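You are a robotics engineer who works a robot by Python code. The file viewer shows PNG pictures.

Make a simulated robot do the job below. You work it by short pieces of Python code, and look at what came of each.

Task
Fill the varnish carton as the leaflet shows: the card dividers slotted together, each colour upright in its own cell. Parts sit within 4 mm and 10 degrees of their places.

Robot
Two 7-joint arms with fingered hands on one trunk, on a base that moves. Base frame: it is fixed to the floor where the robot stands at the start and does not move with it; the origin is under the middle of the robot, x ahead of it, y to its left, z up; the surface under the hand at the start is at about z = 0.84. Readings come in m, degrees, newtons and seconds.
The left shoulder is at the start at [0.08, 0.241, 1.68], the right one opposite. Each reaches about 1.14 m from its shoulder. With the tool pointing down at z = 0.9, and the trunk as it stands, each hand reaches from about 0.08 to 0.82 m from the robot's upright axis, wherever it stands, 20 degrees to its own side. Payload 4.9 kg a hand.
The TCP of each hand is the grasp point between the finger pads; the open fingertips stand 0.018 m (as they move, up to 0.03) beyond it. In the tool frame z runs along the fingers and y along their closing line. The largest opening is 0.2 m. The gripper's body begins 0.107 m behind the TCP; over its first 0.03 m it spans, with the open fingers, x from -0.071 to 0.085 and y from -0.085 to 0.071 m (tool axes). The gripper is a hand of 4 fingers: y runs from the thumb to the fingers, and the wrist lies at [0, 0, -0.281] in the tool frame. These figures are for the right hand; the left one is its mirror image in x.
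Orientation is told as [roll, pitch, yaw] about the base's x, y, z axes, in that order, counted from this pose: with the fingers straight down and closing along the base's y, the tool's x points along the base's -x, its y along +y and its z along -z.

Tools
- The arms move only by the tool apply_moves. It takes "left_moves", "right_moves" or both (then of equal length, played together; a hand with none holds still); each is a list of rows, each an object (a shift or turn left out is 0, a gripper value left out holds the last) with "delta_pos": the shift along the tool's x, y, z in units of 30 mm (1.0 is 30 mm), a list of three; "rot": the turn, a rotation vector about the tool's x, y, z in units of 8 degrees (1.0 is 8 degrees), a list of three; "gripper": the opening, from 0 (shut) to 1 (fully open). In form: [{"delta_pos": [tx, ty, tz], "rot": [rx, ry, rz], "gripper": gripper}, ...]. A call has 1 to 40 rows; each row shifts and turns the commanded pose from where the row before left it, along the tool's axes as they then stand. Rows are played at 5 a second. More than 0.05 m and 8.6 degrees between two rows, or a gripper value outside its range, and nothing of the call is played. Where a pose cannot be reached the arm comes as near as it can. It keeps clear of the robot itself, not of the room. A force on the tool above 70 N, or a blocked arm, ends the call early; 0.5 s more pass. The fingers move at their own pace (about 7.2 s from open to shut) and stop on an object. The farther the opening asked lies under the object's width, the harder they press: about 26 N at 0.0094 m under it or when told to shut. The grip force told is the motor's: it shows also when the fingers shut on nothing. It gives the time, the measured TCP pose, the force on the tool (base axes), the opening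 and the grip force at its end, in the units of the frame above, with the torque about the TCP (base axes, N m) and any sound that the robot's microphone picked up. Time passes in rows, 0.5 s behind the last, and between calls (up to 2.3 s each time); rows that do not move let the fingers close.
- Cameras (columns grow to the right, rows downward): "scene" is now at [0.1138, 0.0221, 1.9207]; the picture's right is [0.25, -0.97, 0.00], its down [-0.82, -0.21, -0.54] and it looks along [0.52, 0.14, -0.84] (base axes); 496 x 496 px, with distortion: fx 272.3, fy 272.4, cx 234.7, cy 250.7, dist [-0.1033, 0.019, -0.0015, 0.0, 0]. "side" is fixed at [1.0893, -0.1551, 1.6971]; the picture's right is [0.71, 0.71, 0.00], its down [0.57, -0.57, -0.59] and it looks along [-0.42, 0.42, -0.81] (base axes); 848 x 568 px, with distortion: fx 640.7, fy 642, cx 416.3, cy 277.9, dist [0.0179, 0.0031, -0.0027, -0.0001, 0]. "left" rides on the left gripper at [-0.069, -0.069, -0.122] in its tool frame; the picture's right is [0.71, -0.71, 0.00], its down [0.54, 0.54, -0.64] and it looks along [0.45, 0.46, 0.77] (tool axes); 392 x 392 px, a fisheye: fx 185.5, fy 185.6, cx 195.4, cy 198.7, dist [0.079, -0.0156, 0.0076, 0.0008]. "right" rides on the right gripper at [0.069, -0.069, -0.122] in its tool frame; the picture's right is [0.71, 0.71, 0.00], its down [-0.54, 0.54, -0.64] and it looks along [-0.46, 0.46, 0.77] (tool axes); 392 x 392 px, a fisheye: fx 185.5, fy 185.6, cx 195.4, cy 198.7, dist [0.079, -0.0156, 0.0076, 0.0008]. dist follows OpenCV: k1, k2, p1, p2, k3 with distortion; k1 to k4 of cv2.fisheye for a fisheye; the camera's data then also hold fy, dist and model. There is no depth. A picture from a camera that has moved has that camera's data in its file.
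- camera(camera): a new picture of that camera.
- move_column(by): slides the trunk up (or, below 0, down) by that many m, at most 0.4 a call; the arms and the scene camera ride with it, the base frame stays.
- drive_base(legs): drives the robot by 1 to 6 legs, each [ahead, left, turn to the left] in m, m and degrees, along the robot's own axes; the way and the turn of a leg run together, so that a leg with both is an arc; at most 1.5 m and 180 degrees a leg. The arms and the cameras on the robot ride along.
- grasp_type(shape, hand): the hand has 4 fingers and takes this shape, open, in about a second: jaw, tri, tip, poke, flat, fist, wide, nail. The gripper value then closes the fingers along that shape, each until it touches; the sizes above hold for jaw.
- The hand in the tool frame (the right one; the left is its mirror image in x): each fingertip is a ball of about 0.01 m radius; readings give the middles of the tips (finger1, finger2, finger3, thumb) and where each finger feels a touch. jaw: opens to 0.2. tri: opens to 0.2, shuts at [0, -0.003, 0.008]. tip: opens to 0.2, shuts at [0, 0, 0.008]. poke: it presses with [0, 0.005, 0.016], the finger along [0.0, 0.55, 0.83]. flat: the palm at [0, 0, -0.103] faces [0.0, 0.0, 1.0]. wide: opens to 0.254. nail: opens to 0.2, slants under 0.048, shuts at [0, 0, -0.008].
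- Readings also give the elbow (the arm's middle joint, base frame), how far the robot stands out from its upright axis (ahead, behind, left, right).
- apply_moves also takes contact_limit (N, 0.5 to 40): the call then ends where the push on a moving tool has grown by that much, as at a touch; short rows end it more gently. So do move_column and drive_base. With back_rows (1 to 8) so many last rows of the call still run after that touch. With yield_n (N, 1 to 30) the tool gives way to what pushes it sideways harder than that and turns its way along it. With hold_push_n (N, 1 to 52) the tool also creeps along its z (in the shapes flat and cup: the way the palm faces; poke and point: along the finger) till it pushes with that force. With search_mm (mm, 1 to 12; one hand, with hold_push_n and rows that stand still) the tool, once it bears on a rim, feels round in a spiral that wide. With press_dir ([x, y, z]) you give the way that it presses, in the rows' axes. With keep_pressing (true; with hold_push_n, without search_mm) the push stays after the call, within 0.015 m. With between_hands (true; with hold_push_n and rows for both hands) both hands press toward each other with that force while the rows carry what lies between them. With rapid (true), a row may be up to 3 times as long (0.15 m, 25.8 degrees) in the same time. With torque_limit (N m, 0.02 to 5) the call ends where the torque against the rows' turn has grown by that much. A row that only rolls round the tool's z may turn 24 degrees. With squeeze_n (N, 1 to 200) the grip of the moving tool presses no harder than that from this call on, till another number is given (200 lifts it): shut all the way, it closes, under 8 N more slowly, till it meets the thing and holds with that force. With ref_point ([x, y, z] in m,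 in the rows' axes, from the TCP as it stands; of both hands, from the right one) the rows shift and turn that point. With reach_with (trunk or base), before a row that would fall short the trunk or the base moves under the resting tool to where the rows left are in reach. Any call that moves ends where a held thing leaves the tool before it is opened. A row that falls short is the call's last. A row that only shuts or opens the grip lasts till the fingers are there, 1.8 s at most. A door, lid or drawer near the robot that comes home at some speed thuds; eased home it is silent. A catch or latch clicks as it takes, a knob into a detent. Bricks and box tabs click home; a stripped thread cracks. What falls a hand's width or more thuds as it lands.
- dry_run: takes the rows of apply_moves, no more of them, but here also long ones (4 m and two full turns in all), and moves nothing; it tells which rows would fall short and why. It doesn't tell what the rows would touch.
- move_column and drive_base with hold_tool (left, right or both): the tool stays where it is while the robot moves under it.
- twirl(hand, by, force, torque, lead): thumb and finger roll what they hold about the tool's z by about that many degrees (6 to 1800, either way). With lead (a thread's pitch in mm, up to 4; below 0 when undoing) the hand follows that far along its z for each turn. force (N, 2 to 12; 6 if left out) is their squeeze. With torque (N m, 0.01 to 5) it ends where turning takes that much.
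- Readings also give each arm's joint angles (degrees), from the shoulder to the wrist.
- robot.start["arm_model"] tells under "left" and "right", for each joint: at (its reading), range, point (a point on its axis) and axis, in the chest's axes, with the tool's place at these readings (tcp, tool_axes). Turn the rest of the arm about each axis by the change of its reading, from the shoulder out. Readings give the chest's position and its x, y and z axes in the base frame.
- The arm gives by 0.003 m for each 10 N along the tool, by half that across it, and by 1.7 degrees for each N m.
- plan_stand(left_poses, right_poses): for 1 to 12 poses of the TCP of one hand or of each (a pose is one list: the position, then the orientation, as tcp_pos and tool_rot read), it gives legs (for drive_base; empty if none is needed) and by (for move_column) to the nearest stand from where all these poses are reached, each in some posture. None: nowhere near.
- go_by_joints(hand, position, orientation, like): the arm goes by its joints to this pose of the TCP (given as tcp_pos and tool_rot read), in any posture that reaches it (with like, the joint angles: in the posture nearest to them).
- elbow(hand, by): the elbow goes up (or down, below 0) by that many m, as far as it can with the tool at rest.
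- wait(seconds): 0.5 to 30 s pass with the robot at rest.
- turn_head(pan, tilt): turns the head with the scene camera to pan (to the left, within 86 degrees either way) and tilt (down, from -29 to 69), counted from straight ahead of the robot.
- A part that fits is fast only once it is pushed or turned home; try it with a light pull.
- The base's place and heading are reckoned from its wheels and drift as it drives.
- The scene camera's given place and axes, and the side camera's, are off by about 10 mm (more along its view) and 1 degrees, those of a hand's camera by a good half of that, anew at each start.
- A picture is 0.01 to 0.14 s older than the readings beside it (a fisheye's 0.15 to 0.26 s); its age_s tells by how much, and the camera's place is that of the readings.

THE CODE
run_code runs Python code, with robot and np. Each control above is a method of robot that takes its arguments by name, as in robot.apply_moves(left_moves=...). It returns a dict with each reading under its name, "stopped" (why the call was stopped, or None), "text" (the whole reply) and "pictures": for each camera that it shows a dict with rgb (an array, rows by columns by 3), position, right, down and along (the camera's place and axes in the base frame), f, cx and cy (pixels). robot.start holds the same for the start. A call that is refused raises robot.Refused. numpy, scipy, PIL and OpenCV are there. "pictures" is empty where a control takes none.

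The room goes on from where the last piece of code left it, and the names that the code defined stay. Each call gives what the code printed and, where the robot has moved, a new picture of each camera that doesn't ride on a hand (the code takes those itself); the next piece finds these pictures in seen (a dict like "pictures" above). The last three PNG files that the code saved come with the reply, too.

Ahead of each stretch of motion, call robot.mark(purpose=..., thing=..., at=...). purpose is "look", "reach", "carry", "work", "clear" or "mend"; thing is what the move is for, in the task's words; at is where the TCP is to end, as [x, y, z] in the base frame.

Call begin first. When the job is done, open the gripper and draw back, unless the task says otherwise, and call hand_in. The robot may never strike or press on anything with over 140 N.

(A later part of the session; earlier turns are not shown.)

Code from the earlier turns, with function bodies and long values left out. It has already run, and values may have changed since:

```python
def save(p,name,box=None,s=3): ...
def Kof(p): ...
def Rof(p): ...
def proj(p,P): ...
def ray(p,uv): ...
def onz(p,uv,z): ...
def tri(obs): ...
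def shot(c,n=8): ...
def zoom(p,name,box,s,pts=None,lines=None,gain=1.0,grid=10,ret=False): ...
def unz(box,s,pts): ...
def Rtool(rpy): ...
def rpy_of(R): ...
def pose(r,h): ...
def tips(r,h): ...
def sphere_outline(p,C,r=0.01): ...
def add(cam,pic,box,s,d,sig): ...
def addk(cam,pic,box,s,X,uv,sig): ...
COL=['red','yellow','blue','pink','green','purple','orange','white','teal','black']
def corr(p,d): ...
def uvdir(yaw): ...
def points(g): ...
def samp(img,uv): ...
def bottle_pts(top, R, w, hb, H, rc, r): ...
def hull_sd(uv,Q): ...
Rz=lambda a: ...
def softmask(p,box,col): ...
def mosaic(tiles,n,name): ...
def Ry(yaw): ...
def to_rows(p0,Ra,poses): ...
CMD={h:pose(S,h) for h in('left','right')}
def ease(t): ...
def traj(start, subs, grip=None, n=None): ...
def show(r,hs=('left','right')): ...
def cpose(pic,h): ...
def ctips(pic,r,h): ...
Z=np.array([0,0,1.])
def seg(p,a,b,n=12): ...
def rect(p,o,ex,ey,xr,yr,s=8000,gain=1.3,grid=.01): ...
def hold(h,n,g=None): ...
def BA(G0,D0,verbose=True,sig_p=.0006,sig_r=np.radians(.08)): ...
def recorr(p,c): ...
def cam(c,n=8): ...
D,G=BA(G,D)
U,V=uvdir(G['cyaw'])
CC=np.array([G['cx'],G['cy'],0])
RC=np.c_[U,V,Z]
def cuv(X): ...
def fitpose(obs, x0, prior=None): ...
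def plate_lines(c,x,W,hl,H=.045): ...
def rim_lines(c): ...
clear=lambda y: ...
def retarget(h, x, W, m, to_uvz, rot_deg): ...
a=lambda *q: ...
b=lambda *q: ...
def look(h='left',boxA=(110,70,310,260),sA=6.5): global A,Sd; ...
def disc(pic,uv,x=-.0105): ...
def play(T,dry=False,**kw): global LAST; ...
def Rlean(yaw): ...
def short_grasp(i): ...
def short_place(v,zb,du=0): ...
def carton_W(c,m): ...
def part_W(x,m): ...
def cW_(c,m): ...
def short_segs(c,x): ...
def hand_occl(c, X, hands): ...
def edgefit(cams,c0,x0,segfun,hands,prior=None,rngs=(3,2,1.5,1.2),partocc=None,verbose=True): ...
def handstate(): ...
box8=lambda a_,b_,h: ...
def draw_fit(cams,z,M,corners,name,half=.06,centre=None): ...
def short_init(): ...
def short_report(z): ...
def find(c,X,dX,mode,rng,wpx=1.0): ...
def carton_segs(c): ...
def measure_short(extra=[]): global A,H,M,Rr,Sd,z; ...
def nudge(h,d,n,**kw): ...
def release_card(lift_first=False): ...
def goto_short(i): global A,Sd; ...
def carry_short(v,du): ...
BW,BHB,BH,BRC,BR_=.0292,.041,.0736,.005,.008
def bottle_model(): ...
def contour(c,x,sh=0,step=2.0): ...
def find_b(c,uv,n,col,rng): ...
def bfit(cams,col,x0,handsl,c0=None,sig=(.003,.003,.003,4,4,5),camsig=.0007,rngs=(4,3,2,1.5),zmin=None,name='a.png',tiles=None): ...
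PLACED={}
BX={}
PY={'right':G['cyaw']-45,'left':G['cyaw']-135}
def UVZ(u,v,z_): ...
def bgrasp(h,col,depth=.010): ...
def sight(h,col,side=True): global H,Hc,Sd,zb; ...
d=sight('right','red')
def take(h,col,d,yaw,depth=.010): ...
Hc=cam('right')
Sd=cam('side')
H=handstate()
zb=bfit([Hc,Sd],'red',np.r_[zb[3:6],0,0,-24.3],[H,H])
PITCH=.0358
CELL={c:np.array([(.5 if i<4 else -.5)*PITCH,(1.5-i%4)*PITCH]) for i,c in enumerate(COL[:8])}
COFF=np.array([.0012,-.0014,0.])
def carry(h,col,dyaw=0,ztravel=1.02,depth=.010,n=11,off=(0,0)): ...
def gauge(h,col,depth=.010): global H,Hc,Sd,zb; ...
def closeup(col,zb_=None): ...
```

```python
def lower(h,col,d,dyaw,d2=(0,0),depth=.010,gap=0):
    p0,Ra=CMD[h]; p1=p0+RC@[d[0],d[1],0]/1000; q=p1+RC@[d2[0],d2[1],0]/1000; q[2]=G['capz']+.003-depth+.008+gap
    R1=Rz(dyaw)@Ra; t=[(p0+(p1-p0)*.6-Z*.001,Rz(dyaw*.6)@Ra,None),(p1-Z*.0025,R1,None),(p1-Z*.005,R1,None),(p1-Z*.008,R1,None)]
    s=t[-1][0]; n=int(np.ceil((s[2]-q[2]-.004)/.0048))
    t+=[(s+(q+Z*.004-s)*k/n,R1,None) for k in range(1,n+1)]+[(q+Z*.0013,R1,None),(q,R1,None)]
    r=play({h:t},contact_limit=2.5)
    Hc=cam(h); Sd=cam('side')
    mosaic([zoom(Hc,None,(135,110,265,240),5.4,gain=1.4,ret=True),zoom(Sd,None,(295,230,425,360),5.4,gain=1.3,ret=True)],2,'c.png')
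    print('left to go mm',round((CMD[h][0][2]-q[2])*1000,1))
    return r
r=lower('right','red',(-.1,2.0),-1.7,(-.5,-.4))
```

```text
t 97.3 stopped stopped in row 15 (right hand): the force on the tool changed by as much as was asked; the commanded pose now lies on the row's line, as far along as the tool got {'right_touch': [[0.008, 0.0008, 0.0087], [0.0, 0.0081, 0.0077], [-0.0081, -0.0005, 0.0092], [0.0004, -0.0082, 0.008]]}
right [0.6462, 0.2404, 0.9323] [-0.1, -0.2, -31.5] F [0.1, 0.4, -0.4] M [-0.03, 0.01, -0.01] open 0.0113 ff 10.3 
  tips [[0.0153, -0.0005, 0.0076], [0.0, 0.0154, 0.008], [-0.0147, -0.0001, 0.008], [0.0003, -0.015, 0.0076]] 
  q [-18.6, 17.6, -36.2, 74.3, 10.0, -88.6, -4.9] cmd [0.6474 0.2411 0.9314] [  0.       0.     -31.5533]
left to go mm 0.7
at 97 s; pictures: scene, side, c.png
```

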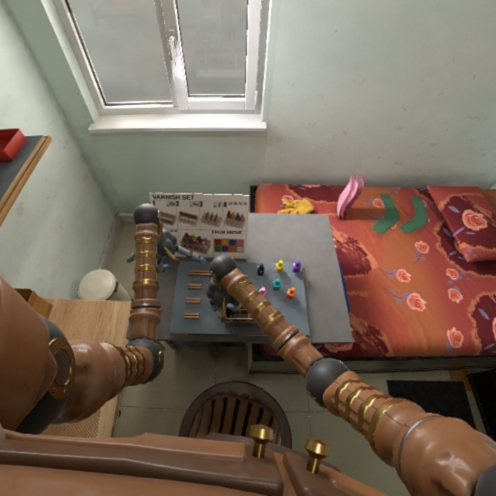

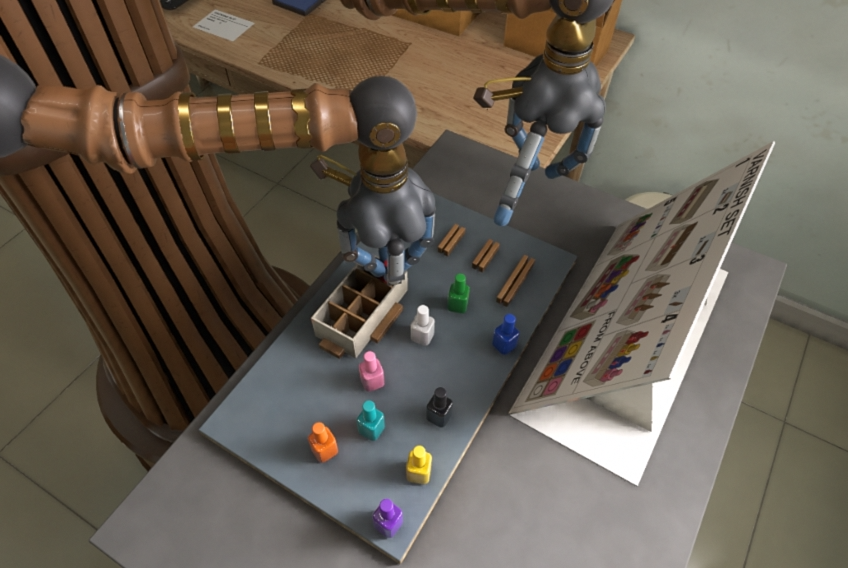

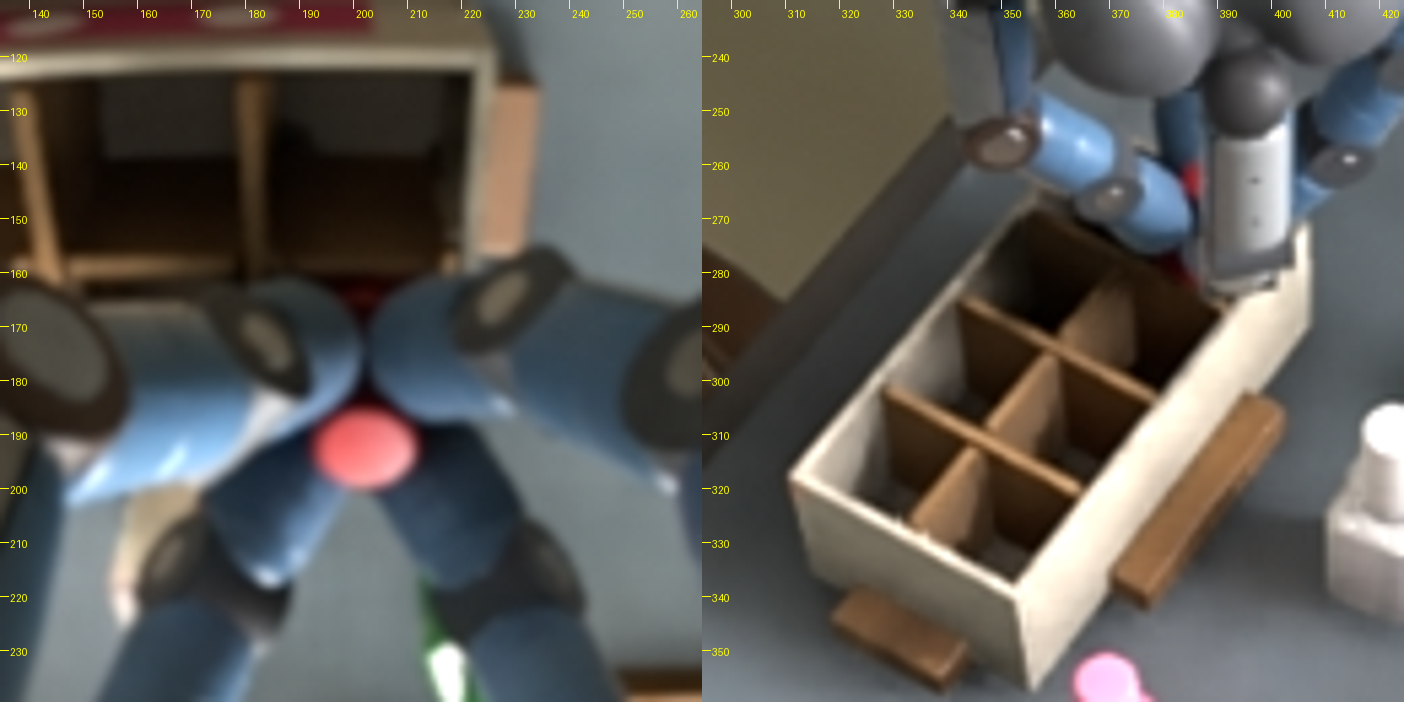

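```python
def letgo(h,col,g=.125):
    p0=CMD[h][0]; robot.mark(purpose='clear',thing=col+' varnish bottle',at=(p0+Z*.04).tolist())
    r=play({h:hold(h,1,g)}); PLACED[col]=np.r_[CELL[col]+COFF[:2],G['capz']+.0035,0,0,0]
    assert h+'_touch' not in r and r[h+'_opening']>.02
    return r
def reach_subs(h,col,n=13,zt=.985):
    g,gy=bgrasp(h,col); p0=CMD[h][0]
    return g,[(np.r_[p0[:2],zt],None,0,5),(np.r_[g[:2],zt],gy,3,n),(g+Z*.027,None,n,5)]
def reach(h,col,n=13):
    g,subs=reach_subs(h,col,n); robot.mark(purpose='reach',thing=col+' varnish bottle',at=g.tolist())
    return play({h:traj(CMD[h],subs,{5:.15})})
letgo('right','red'); reach('right','yellow'); d=sight('right','yellow')
```

```text
t 98.5 stopped None {}
right [0.6462, 0.2404, 0.9323] [-0.1, -0.2, -31.5] F [0.6, 0.0, -0.2] M [0.0, 0.0, 0.03] open 0.0237 ff 0.0 
  tips [[0.0217, -0.0004, 0.0089], [0.0, 0.022, 0.0082], [-0.0215, 0.0001, 0.0091], [0.0003, -0.0224, 0.008]] 
  q [-18.6, 17.6, -36.3, 74.4, 10.0, -88.5, -4.9] cmd [0.6474 0.2411 0.9314] [  0.       0.     -31.5533]
t 102.5 stopped None {}
right [0.8843, 0.0627, 0.9549] [0.1, -0.3, -9.1] F [0.0, 1.0, 0.4] M [-0.02, 0.0, 0.02] open 0.0307 ff 0.1 
  tips [[0.0239, -0.0004, 0.0077], [0.0004, 0.0244, 0.0086], [-0.0243, 0.0001, 0.0077], [-0.0011, -0.025, 0.0074]] 
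  q [-3.6, 34.1, -32.1, 52.7, 17.3, -82.4, -51.6] cmd [0.8857 0.0649 0.9547] [ 0.      0.     -8.9533]
yellow top [ 208.2 -174.5  929.7] rot [-0.  -0.  23.4] carton [0. 0.] 0.0 shifts [ 0. -0. -0.] n [28]
tcp [ 207.5 -175.5  955.8] [ 205.8 -176.   954.9] cmd [ 207.7 -174.2  954.7] 
cap - tcp [  0.7   0.9 -26.1] [  0.3   0.7 -25.4]
at 103 s; pictures: scene, side, b.png, a.png
```

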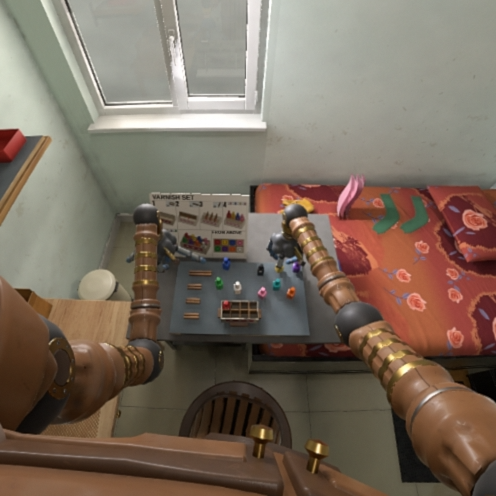

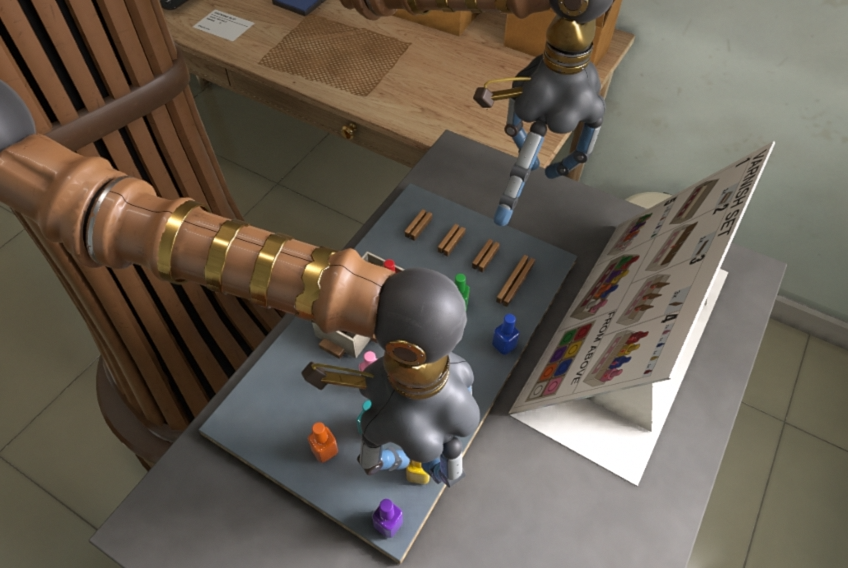

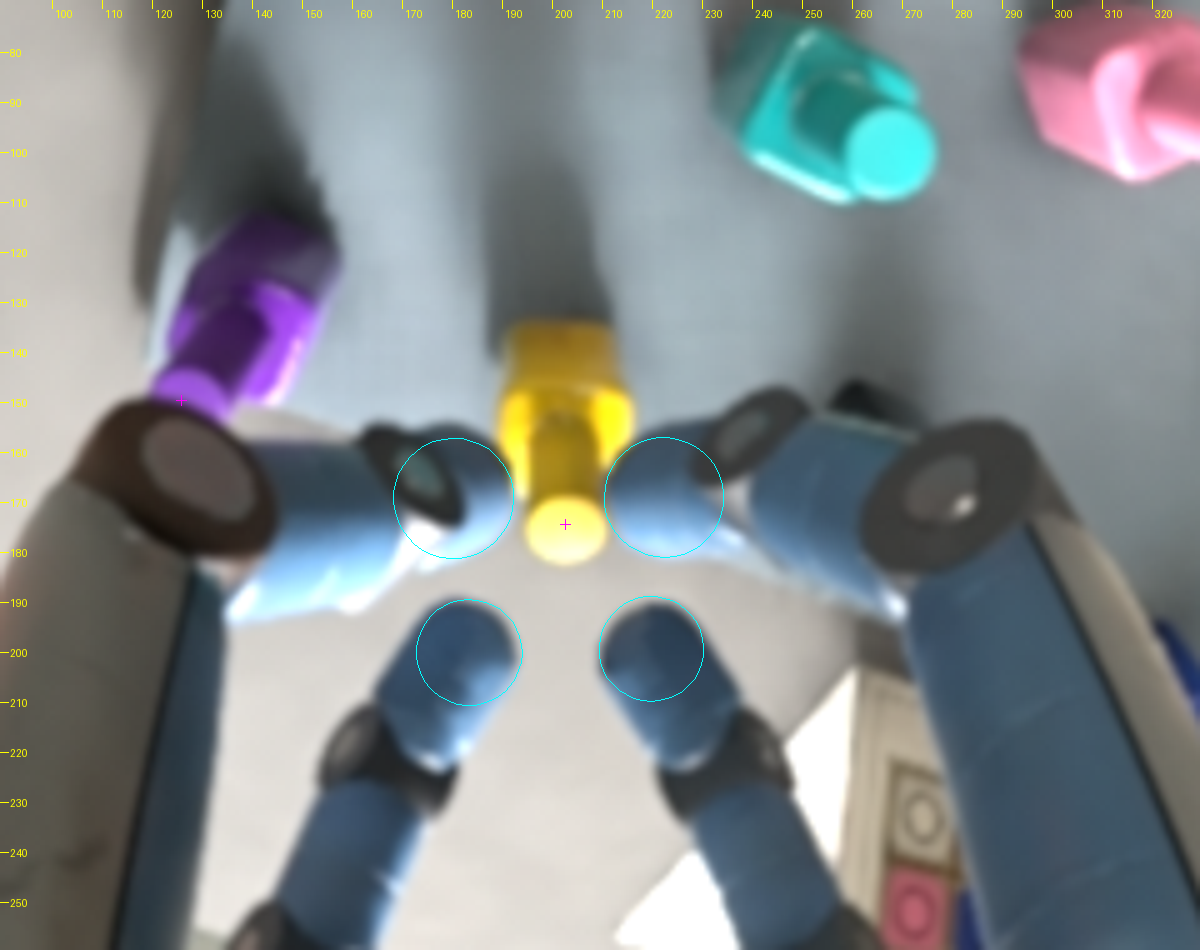

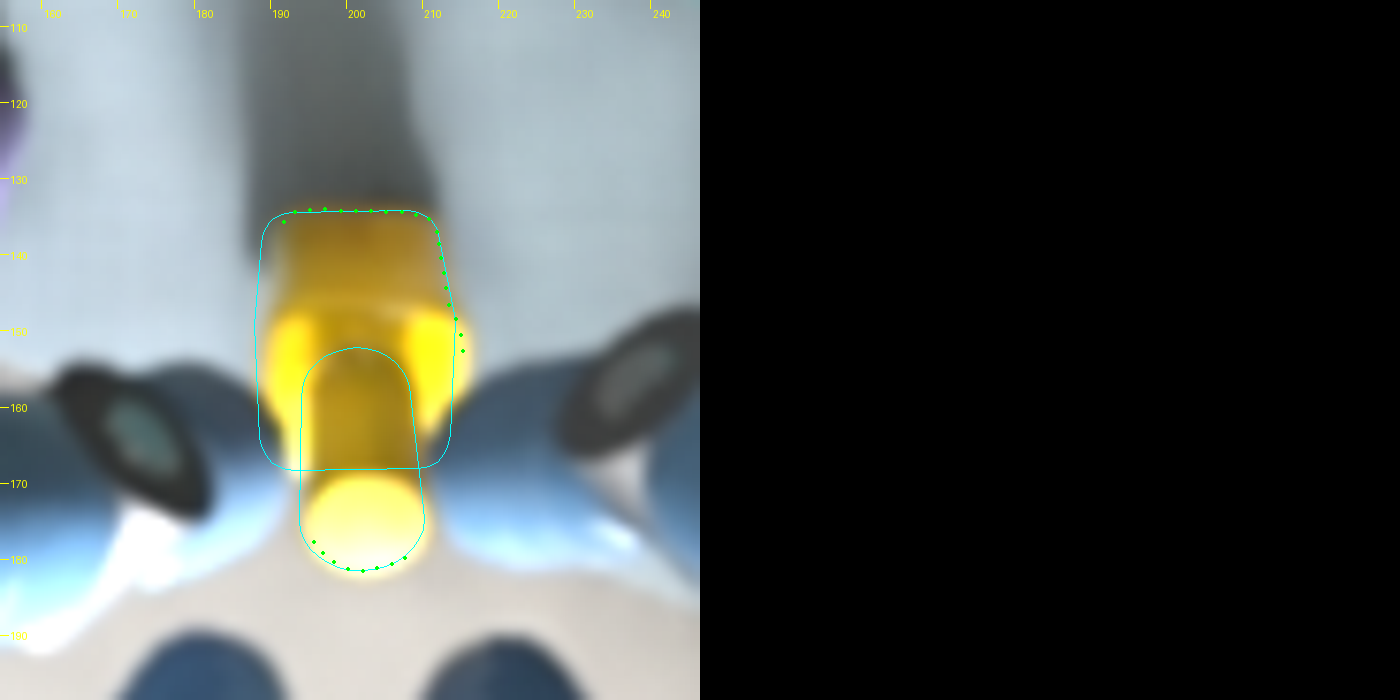

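```python
r=take('right','yellow',np.array([.0002,.0014]),22.7)
assert r['right_finger_force']>7 and sum(t is not None for t in r['right_touch'])>=3
e=carry('right','yellow',off=(0,.0012),n=13); closeup('yellow')
```

```text
t 104.4 stopped None {}
right [0.8849, 0.0658, 0.9281] [0.0, -0.2, -8.7] F [-0.7, 0.8, 0.3] M [-0.01, 0.02, 0.03] open 0.0307 ff 0.1 
  tips [[0.0239, -0.0004, 0.0077], [0.0004, 0.0244, 0.0086], [-0.0243, 0.0001, 0.0077], [-0.0011, -0.025, 0.0074]] 
  q [-5.5, 35.4, -31.9, 46.2, 18.1, -77.5, -52.5] cmd [0.8855 0.0663 0.9277] [ 0.      0.     -8.4533]
t 106.2 stopped None {'right_touch': [[0.0069, -0.0003, 0.0083], [0.0002, 0.0089, 0.0097], [-0.0085, -0.0006, 0.0081], [-0.0006, -0.0067, 0.0077]]}
right [0.8844, 0.0653, 0.9283] [0.0, -0.2, -8.8] F [-0.4, 0.2, 0.9] M [0.01, 0.0, 0.0] open 0.0109 ff 7.7 
  tips [[0.0157, 0.0, 0.0083], [-0.0004, 0.016, 0.0089], [-0.0152, -0.0002, 0.0079], [-0.0004, -0.0144, 0.008]] 
  q [-5.4, 35.3, -31.9, 46.5, 18.0, -77.7, -52.5] cmd [0.8855 0.0663 0.9277] [ 0.      0.     -8.4533]
t 110.3 stopped None {'right_touch': [[0.0069, -0.0006, 0.0087], [0.0006, 0.0092, 0.0084], [-0.0086, 0.0002, 0.0081], [0.0001, -0.0075, 0.0073]]}
right [0.6547, 0.2054, 0.9835] [0.0, -0.2, -31.2] F [0.6, -0.2, -1.0] M [-0.02, 0.0, 0.01] open 0.0113 ff 6.6 
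  tips [[0.0157, 0.0, 0.0083], [-0.0001, 0.0161, 0.0078], [-0.0152, -0.0002, 0.0079], [-0.0004, -0.0144, 0.008]] 
  q [-14.7, 14.2, -33.8, 85.4, 7.7, -97.0, -9.9] cmd [0.6566 0.2061 0.9839] [  0.       0.     -31.1533]
tcp [ 18.   17.4 983. ] cmd [ 19.1  17.7 983.9]
yellow top [ 21.   16.3 984.7] rot [-0.7  1.2  2.2] carton [ 1.7 -1.2] -0.17 shifts [-0.2  1.  -2.2  0.  -0.   0. ] n [41, 30]
rel. cell: bottom [-0.2 -1.3  4.9] shoulder [ 0.7 -0.7 45.9] top [ 1.3 -0.3 78.4] yaw 2.4
at 110 s; pictures: scene, side, a.png, b.png
```

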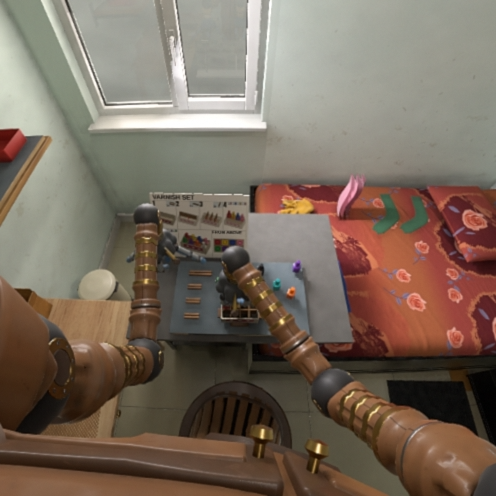

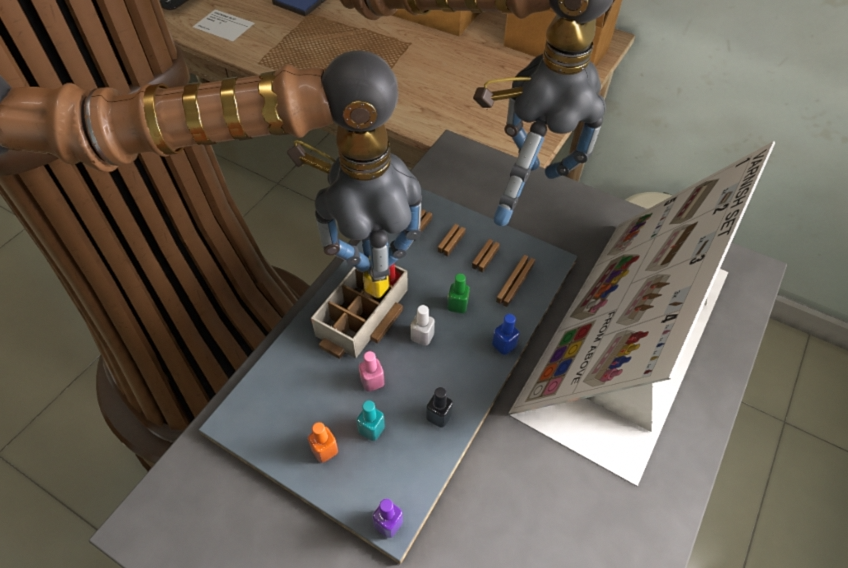

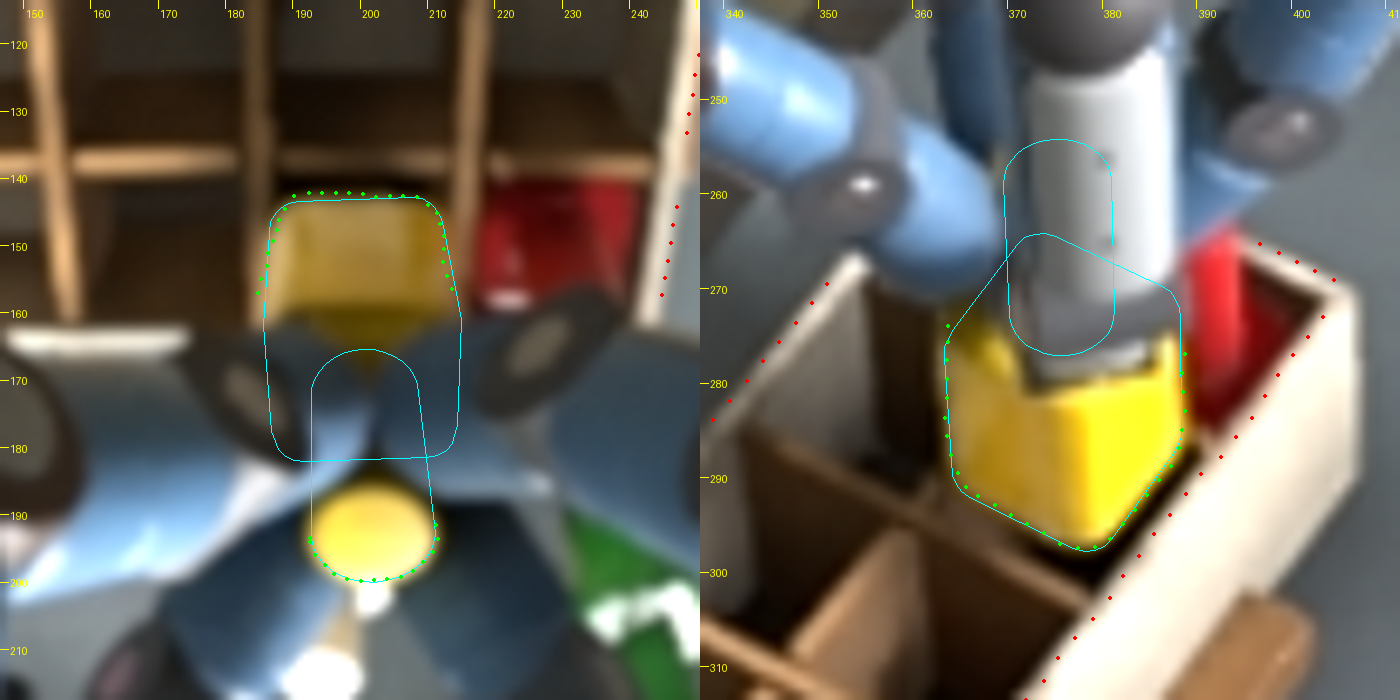

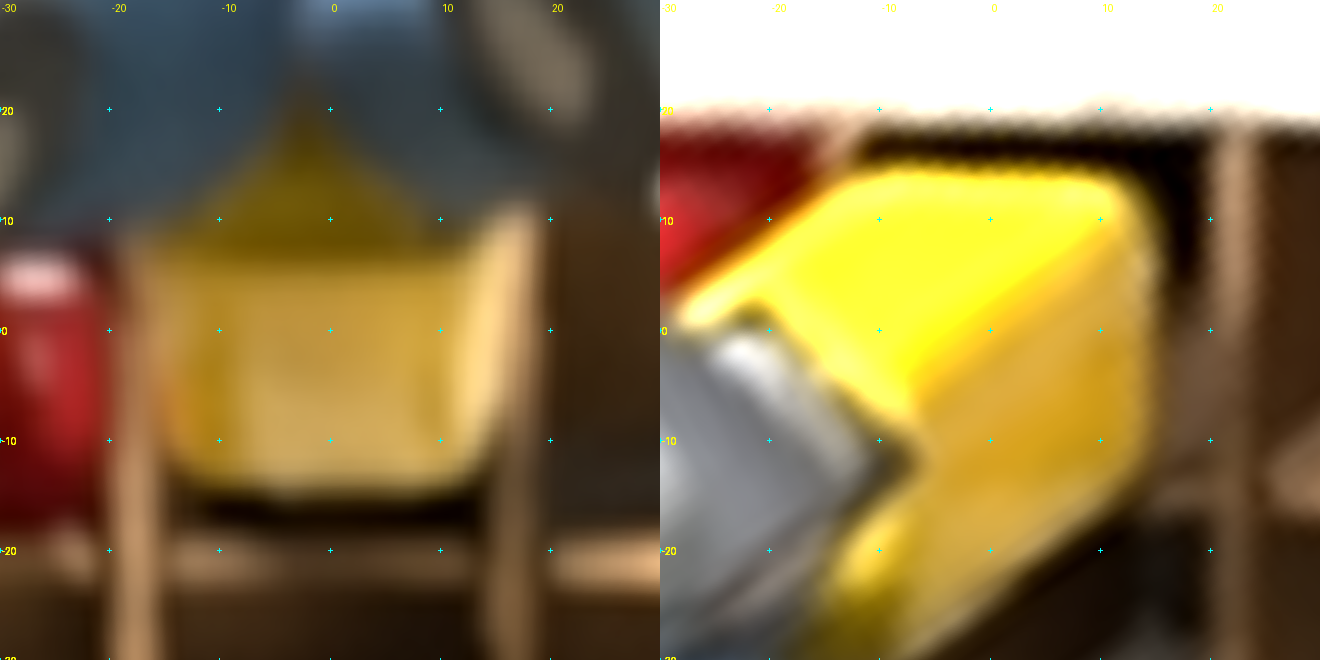

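```python
r=lower('right','yellow',(0,.8),0,(-.3,-.2),gap=.0005)
assert CMD['right'][0][2]<.934
letgo('right','yellow'); reach('right','pink',n=10); d=sight('right','pink')
```

```text
t 113.7 stopped None {'right_touch': [[0.0071, -0.0006, 0.0092], [0.0003, 0.0091, 0.008], [-0.0094, 0.0001, 0.0076], [0.0, -0.0074, 0.0081]]}
right [0.6544, 0.2051, 0.9332] [0.1, -0.2, -31.3] F [0.6, -0.2, 0.6] M [0.03, -0.02, -0.04] open 0.0114 ff 6.9 
  tips [[0.0157, 0.0, 0.0083], [-0.0001, 0.0161, 0.0078], [-0.0152, -0.0002, 0.0079], [-0.0004, -0.0144, 0.008]] 
  q [-15.6, 14.4, -33.9, 77.9, 7.8, -89.6, -9.9] cmd [0.6562 0.2066 0.9312] [  0.       0.     -31.1533]
left to go mm 0.0
t 114.8 stopped None {}
right [0.6548, 0.205, 0.9327] [0.1, -0.2, -31.2] F [0.6, 0.1, 0.3] M [0.03, 0.02, 0.0] open 0.0237 ff 0.0 
  tips [[0.0228, 0.0001, 0.0087], [-0.0004, 0.0219, 0.0091], [-0.0214, -0.0002, 0.0074], [0.0003, -0.0218, 0.0085]] 
  q [-15.6, 14.4, -33.9, 77.8, 7.8, -89.6, -10.0] cmd [0.6562 0.2066 0.9312] [  0.       0.     -31.1533]
t 118.3 stopped None {}
right [0.7419, 0.112, 0.955] [0.1, -0.1, -68.0] F [-0.1, -0.1, -0.2] M [0.02, 0.02, -0.01] open 0.0302 ff 0.1 
  tips [[0.0236, -0.0004, 0.0081], [0.0008, 0.0262, 0.008], [-0.0249, 0.0002, 0.0083], [-0.0001, -0.0254, 0.0081]] 
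  q [-8.8, 15.7, -26.3, 78.5, 6.7, -92.2, 12.8] cmd [0.7431 0.1129 0.9547] [  0.       0.     -68.1533]
pink top [ 80.6 -93.5 929.7] rot [  0.   -0.  -36.2] carton [0. 0.] 0.0 shifts [-0. -0. -0.] n [36]
tcp [ 80.5 -95.2 954.1] [ 79.4 -94.1 955. ] cmd [ 80.7 -93.5 954.7] 
cap - tcp [  0.1   1.7 -24.5] [  0.4   1.5 -25. ]
at 118 s; pictures: scene, side, c.png, b.png, a.png
```

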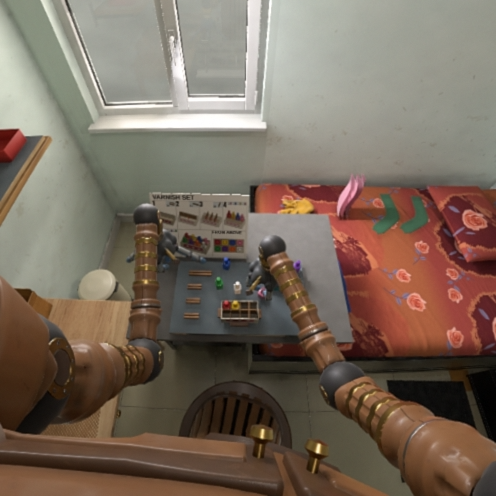

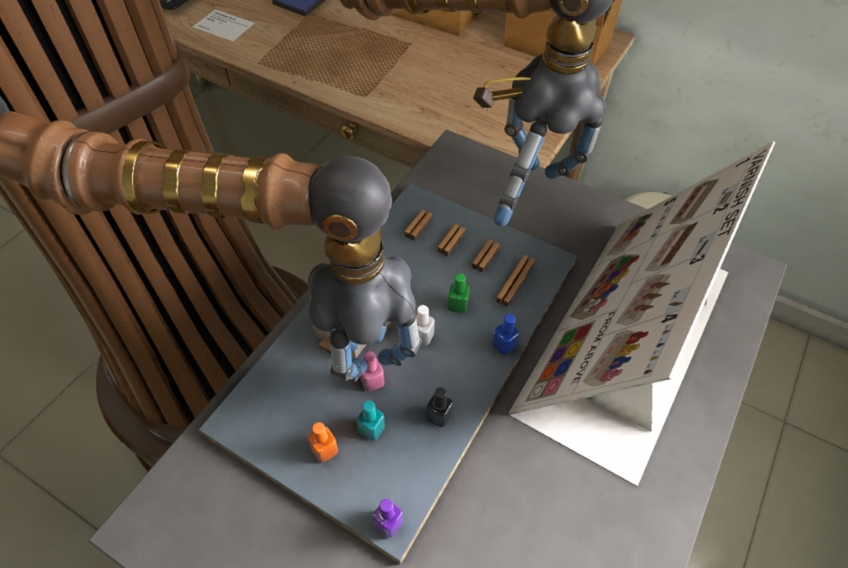

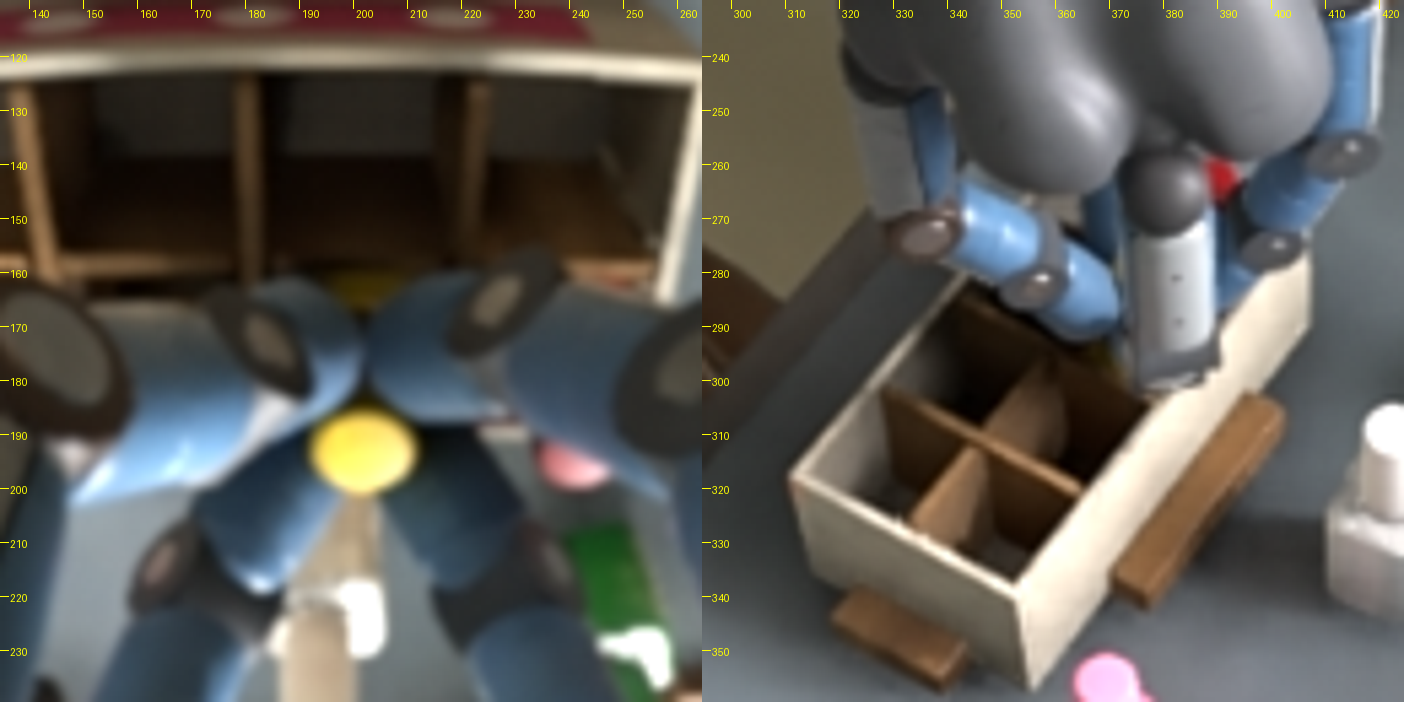

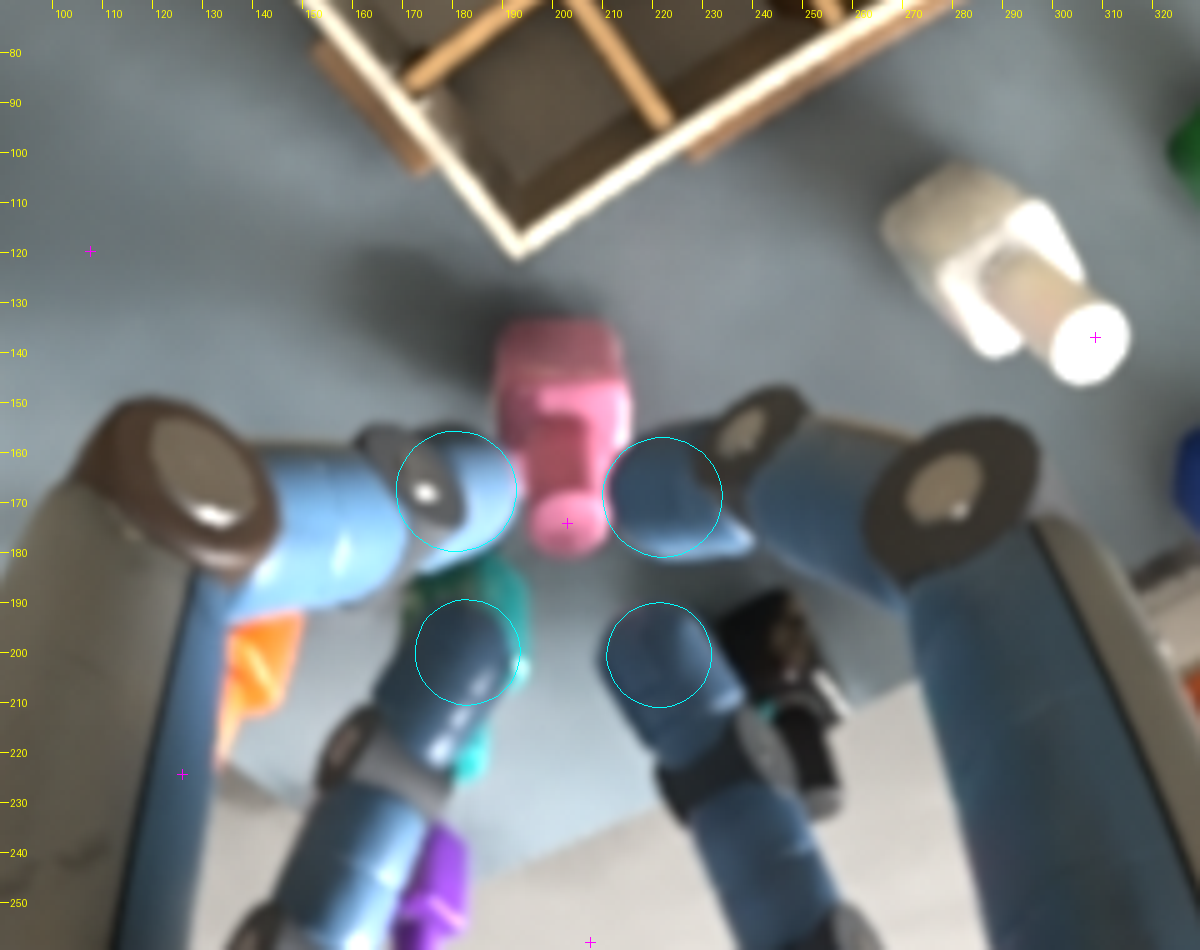

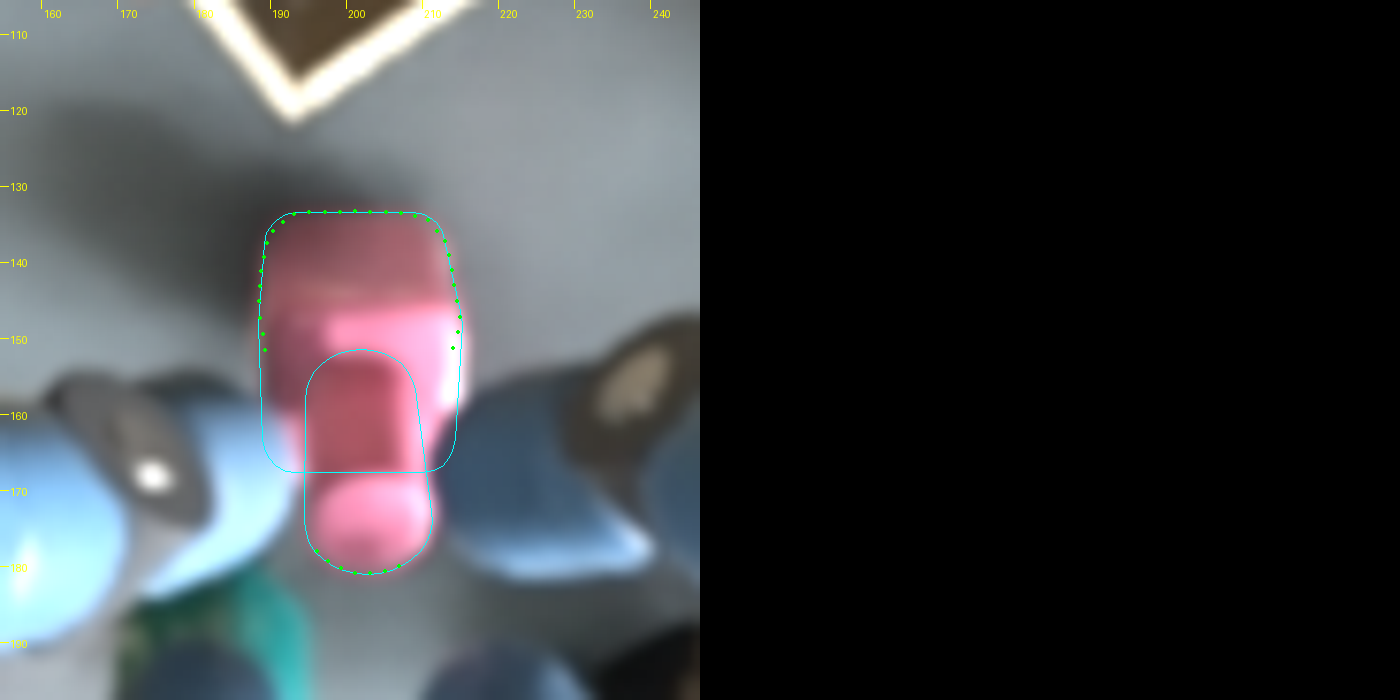

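```python
r=take('right','pink',d,-36.4)
assert r['right_finger_force']>5 and sum(t is not None for t in r['right_touch'])>=3
e=carry('right','pink',off=(0,.0016),n=8,ztravel=1.0); closeup('pink')
```

```text
t 119.7 stopped None {}
right [0.742, 0.1136, 0.9278] [0.1, -0.2, -67.5] F [1.1, 0.1, 0.8] M [0.0, -0.03, 0.04] open 0.0302 ff 0.1 
  tips [[0.0236, -0.0004, 0.0081], [0.0008, 0.0262, 0.008], [-0.0249, 0.0002, 0.0083], [-0.0001, -0.0254, 0.0081]] 
  q [-9.5, 16.3, -26.4, 73.9, 6.9, -88.4, 12.5] cmd [0.7431 0.1144 0.9277] [  0.       0.     -67.5533]
t 121.7 stopped None {'right_touch': [[0.0079, 0.0005, 0.0082], [0.0003, 0.0081, 0.009], [-0.0082, -0.0013, 0.0081], [0.0001, -0.0077, 0.0081]]}
right [0.7415, 0.1139, 0.9275] [0.1, -0.2, -67.5] F [1.0, -0.1, 0.7] M [-0.03, -0.01, -0.02] open 0.0112 ff 10.0 
  tips [[0.0147, -0.0003, 0.0077], [0.0, 0.015, 0.009], [-0.0152, -0.0007, 0.0083], [-0.0005, -0.0149, 0.0078]] 
  q [-9.5, 16.2, -26.4, 74.0, 6.9, -88.3, 12.6] cmd [0.7431 0.1144 0.9277] [  0.       0.     -67.5533]
t 124.8 stopped None {'right_touch': [[0.0082, 0.0001, 0.0078], [0.0002, 0.0082, 0.0085], [-0.0078, -0.001, 0.0079], [0.0006, -0.0077, 0.0078]]}
right [0.6719, 0.1351, 0.9835] [0.1, -0.2, -31.2] F [-0.2, -0.1, -0.6] M [-0.01, 0.01, -0.02] open 0.0112 ff 10.3 
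  tips [[0.0147, -0.0003, 0.0077], [0.0, 0.015, 0.009], [-0.0152, -0.0007, 0.0083], [-0.0005, -0.0149, 0.0078]] 
  q [-7.2, 9.7, -32.1, 90.4, 5.0, -98.3, -18.8] cmd [0.6737 0.137  0.9839] [  0.       0.     -31.1533]
tcp [ 19.1 -54.3 984.1] cmd [ 19.1 -53.5 983.9]
pink top [ 20.6 -55.9 984.4] rot [ 0.1  2.2 -1. ] carton [ 1.7 -1.7] -0.02 shifts [-0.3  1.2  0.3  0.  -0.  -0. ] n [33, 31]
rel. cell: bottom [-1.7 -0.4  4.6] shoulder [-0.2 -0.5 45.6] top [ 1.1 -0.5 78.2] yaw -1.0
at 125 s; pictures: scene, side, a.png, b.png
```

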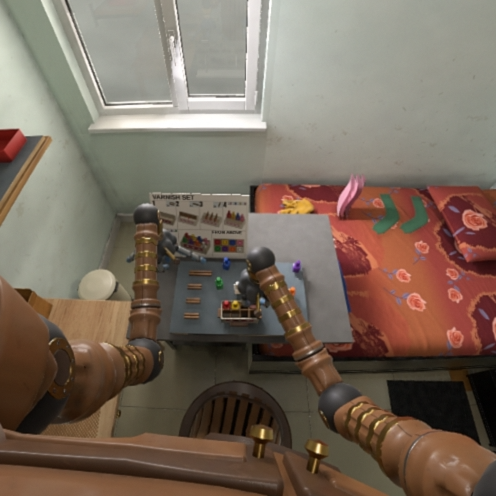

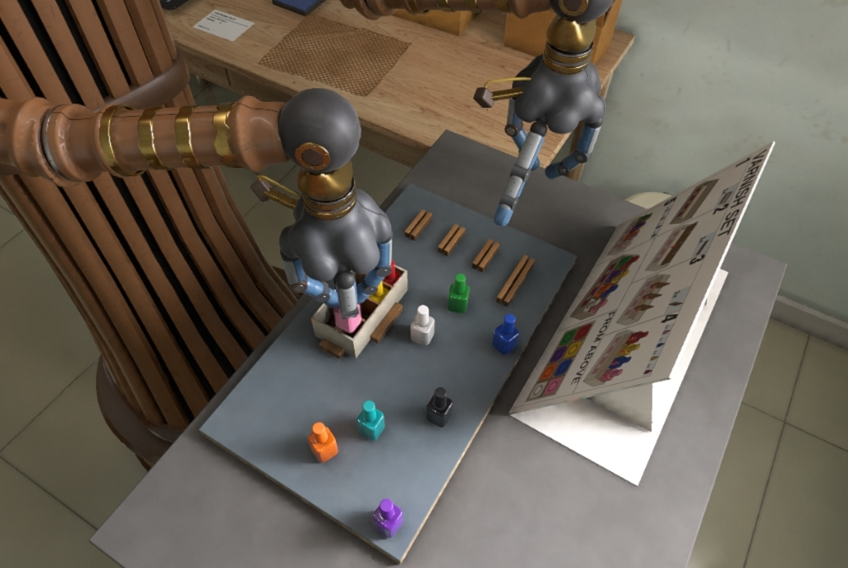

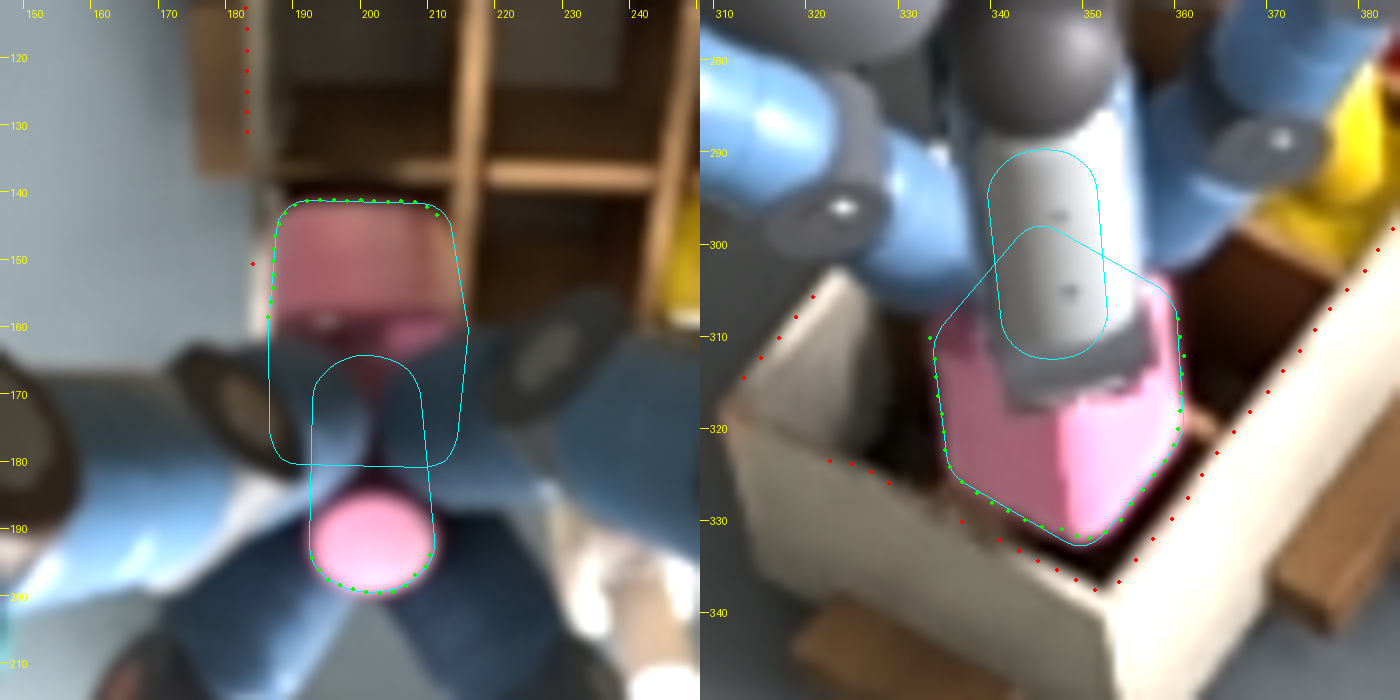

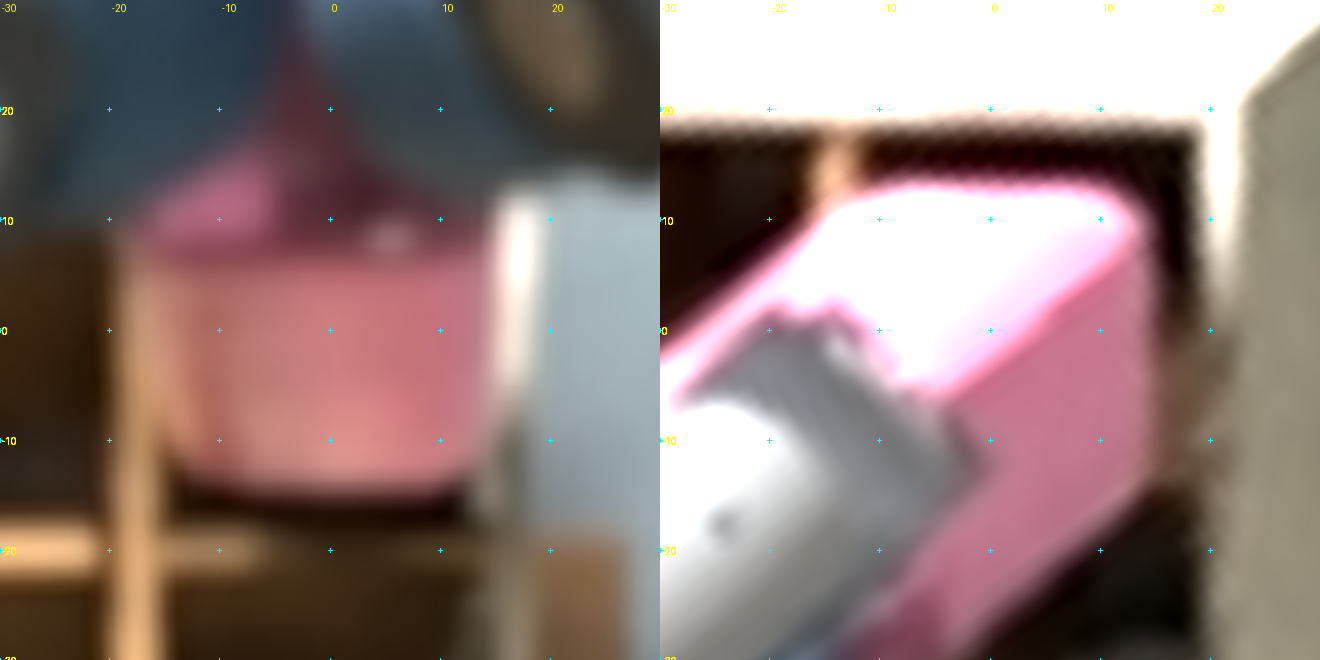

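```python
r=lower('right','pink',(1.4,.4),.5,(-.8,0),gap=.0003)
assert CMD['right'][0][2]<.934
letgo('right','pink')
g,gy=bgrasp('left','blue'); robot.mark(purpose='reach',thing='blue varnish bottle',at=g.tolist())
r=robot.grasp_type(shape='jaw',hand='left'); show(r,['left'])
p0=CMD['right'][0]
r=play({'right':traj(CMD['right'],[(np.r_[p0[:2],.99],None,0,5),(UVZ(.045,-.29,.99),-55,3,12)],{5:.15},n=22),
        'left':traj(CMD['left'],[(np.r_[g[:2],.99],gy,2,18),(g+Z*.03,None,17,5)],{0:.15},n=22)})
d=sight('left','blue')
```

```text
t 128.6 stopped None {'right_touch': [[0.0077, -0.0004, 0.0083], [-0.0003, 0.008, 0.009], [-0.008, -0.0012, 0.0081], [0.0011, -0.0073, 0.0085]]}
right [0.673, 0.1352, 0.9322] [0.0, -0.1, -30.7] F [0.0, -0.7, 0.4] M [0.01, -0.01, -0.02] open 0.0107 ff 10.2 
  tips [[0.0147, -0.0003, 0.0077], [0.0, 0.015, 0.009], [-0.0152, -0.0007, 0.0083], [-0.0005, -0.0149, 0.0078]] 
  q [-7.8, 9.9, -32.2, 82.9, 5.0, -91.1, -19.3] cmd [0.6742 0.1375 0.931 ] [  0.       0.     -30.6533]
left to go mm 0.0
t 130.0 stopped None {}
right [0.6729, 0.1366, 0.933] [0.0, -0.1, -30.7] F [0.3, 0.0, 0.6] M [0.01, 0.02, 0.02] open 0.0247 ff 0.1 
  tips [[0.0231, -0.0001, 0.0076], [0.0004, 0.0233, 0.0081], [-0.0223, -0.0001, 0.0084], [-0.0001, -0.0232, 0.0081]] 
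  q [-7.9, 10.0, -32.2, 82.7, 5.1, -90.9, -19.2] cmd [0.6742 0.1375 0.931 ] [  0.       0.     -30.6533]
t 130.9 stopped None {}
left [0.7166, 0.503, 1.0092] [-0.1, -0.1, -75.8] F [0.1, 0.0, -0.2] M [0.04, 0.02, -0.01] open 0.189 ff 0.0 
  tips [[-0.1111, 0.0001, 0.0072], [-0.0005, 0.1067, 0.0108], [0.1109, 0.0006, 0.0065], [0.0002, -0.108, 0.0097]] 
  q [26.2, 7.1, -5.8, 95.6, 0.7, -102.5, -6.3] cmd [0.7186 0.5018 1.01  ] [  0.   0. -76.]
t 136.5 stopped None {}
right [0.7527, -0.0882, 0.9912] [0.1, 0.1, -55.1] F [0.2, 0.6, 1.5] M [0.0, -0.01, 0.0] open 0.029 ff 0.1 
  tips [[0.0245, -0.0003, 0.0086], [0.0, 0.0249, 0.0078], [-0.0248, 0.0003, 0.008], [-0.0001, -0.0247, 0.0074]] 
  q [7.8, 7.9, -18.2, 92.5, 2.5, -99.8, -23.8] cmd [ 0.7554 -0.0865  0.99  ] [  0.   0. -55.]
left [0.8361, 0.2959, 0.9569] [-0.2, 0.0, -141.2] F [0.3, 0.2, 0.2] M [-0.01, 0.0, -0.01] open 0.0308 ff 0.0 
  tips [[-0.0259, 0.0005, 0.0075], [0.0, 0.0255, 0.0084], [0.0249, 0.0, 0.0075], [0.0006, -0.026, 0.0079]] 
  q [12.3, 19.0, -20.6, 73.6, 6.3, -91.3, -43.9] cmd [0.8382 0.2953 0.9577] [   0.        0.     -141.3533]
blue top [214.8  63.5 929.6] rot [  0.   -0.  -19.2] carton [0. 0.] 0.0 shifts [-0.  0. -0.] n [37]
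tcp [215.4  62.8 955.8] [214.8  61.9 956.9] cmd [216.7  60.9 957.7] 
cap - tcp [ -0.5   0.7 -26.2] [  0.1   0.5 -27.4]
at 137 s; pictures: scene, side, c.png, b.png, a.png
```

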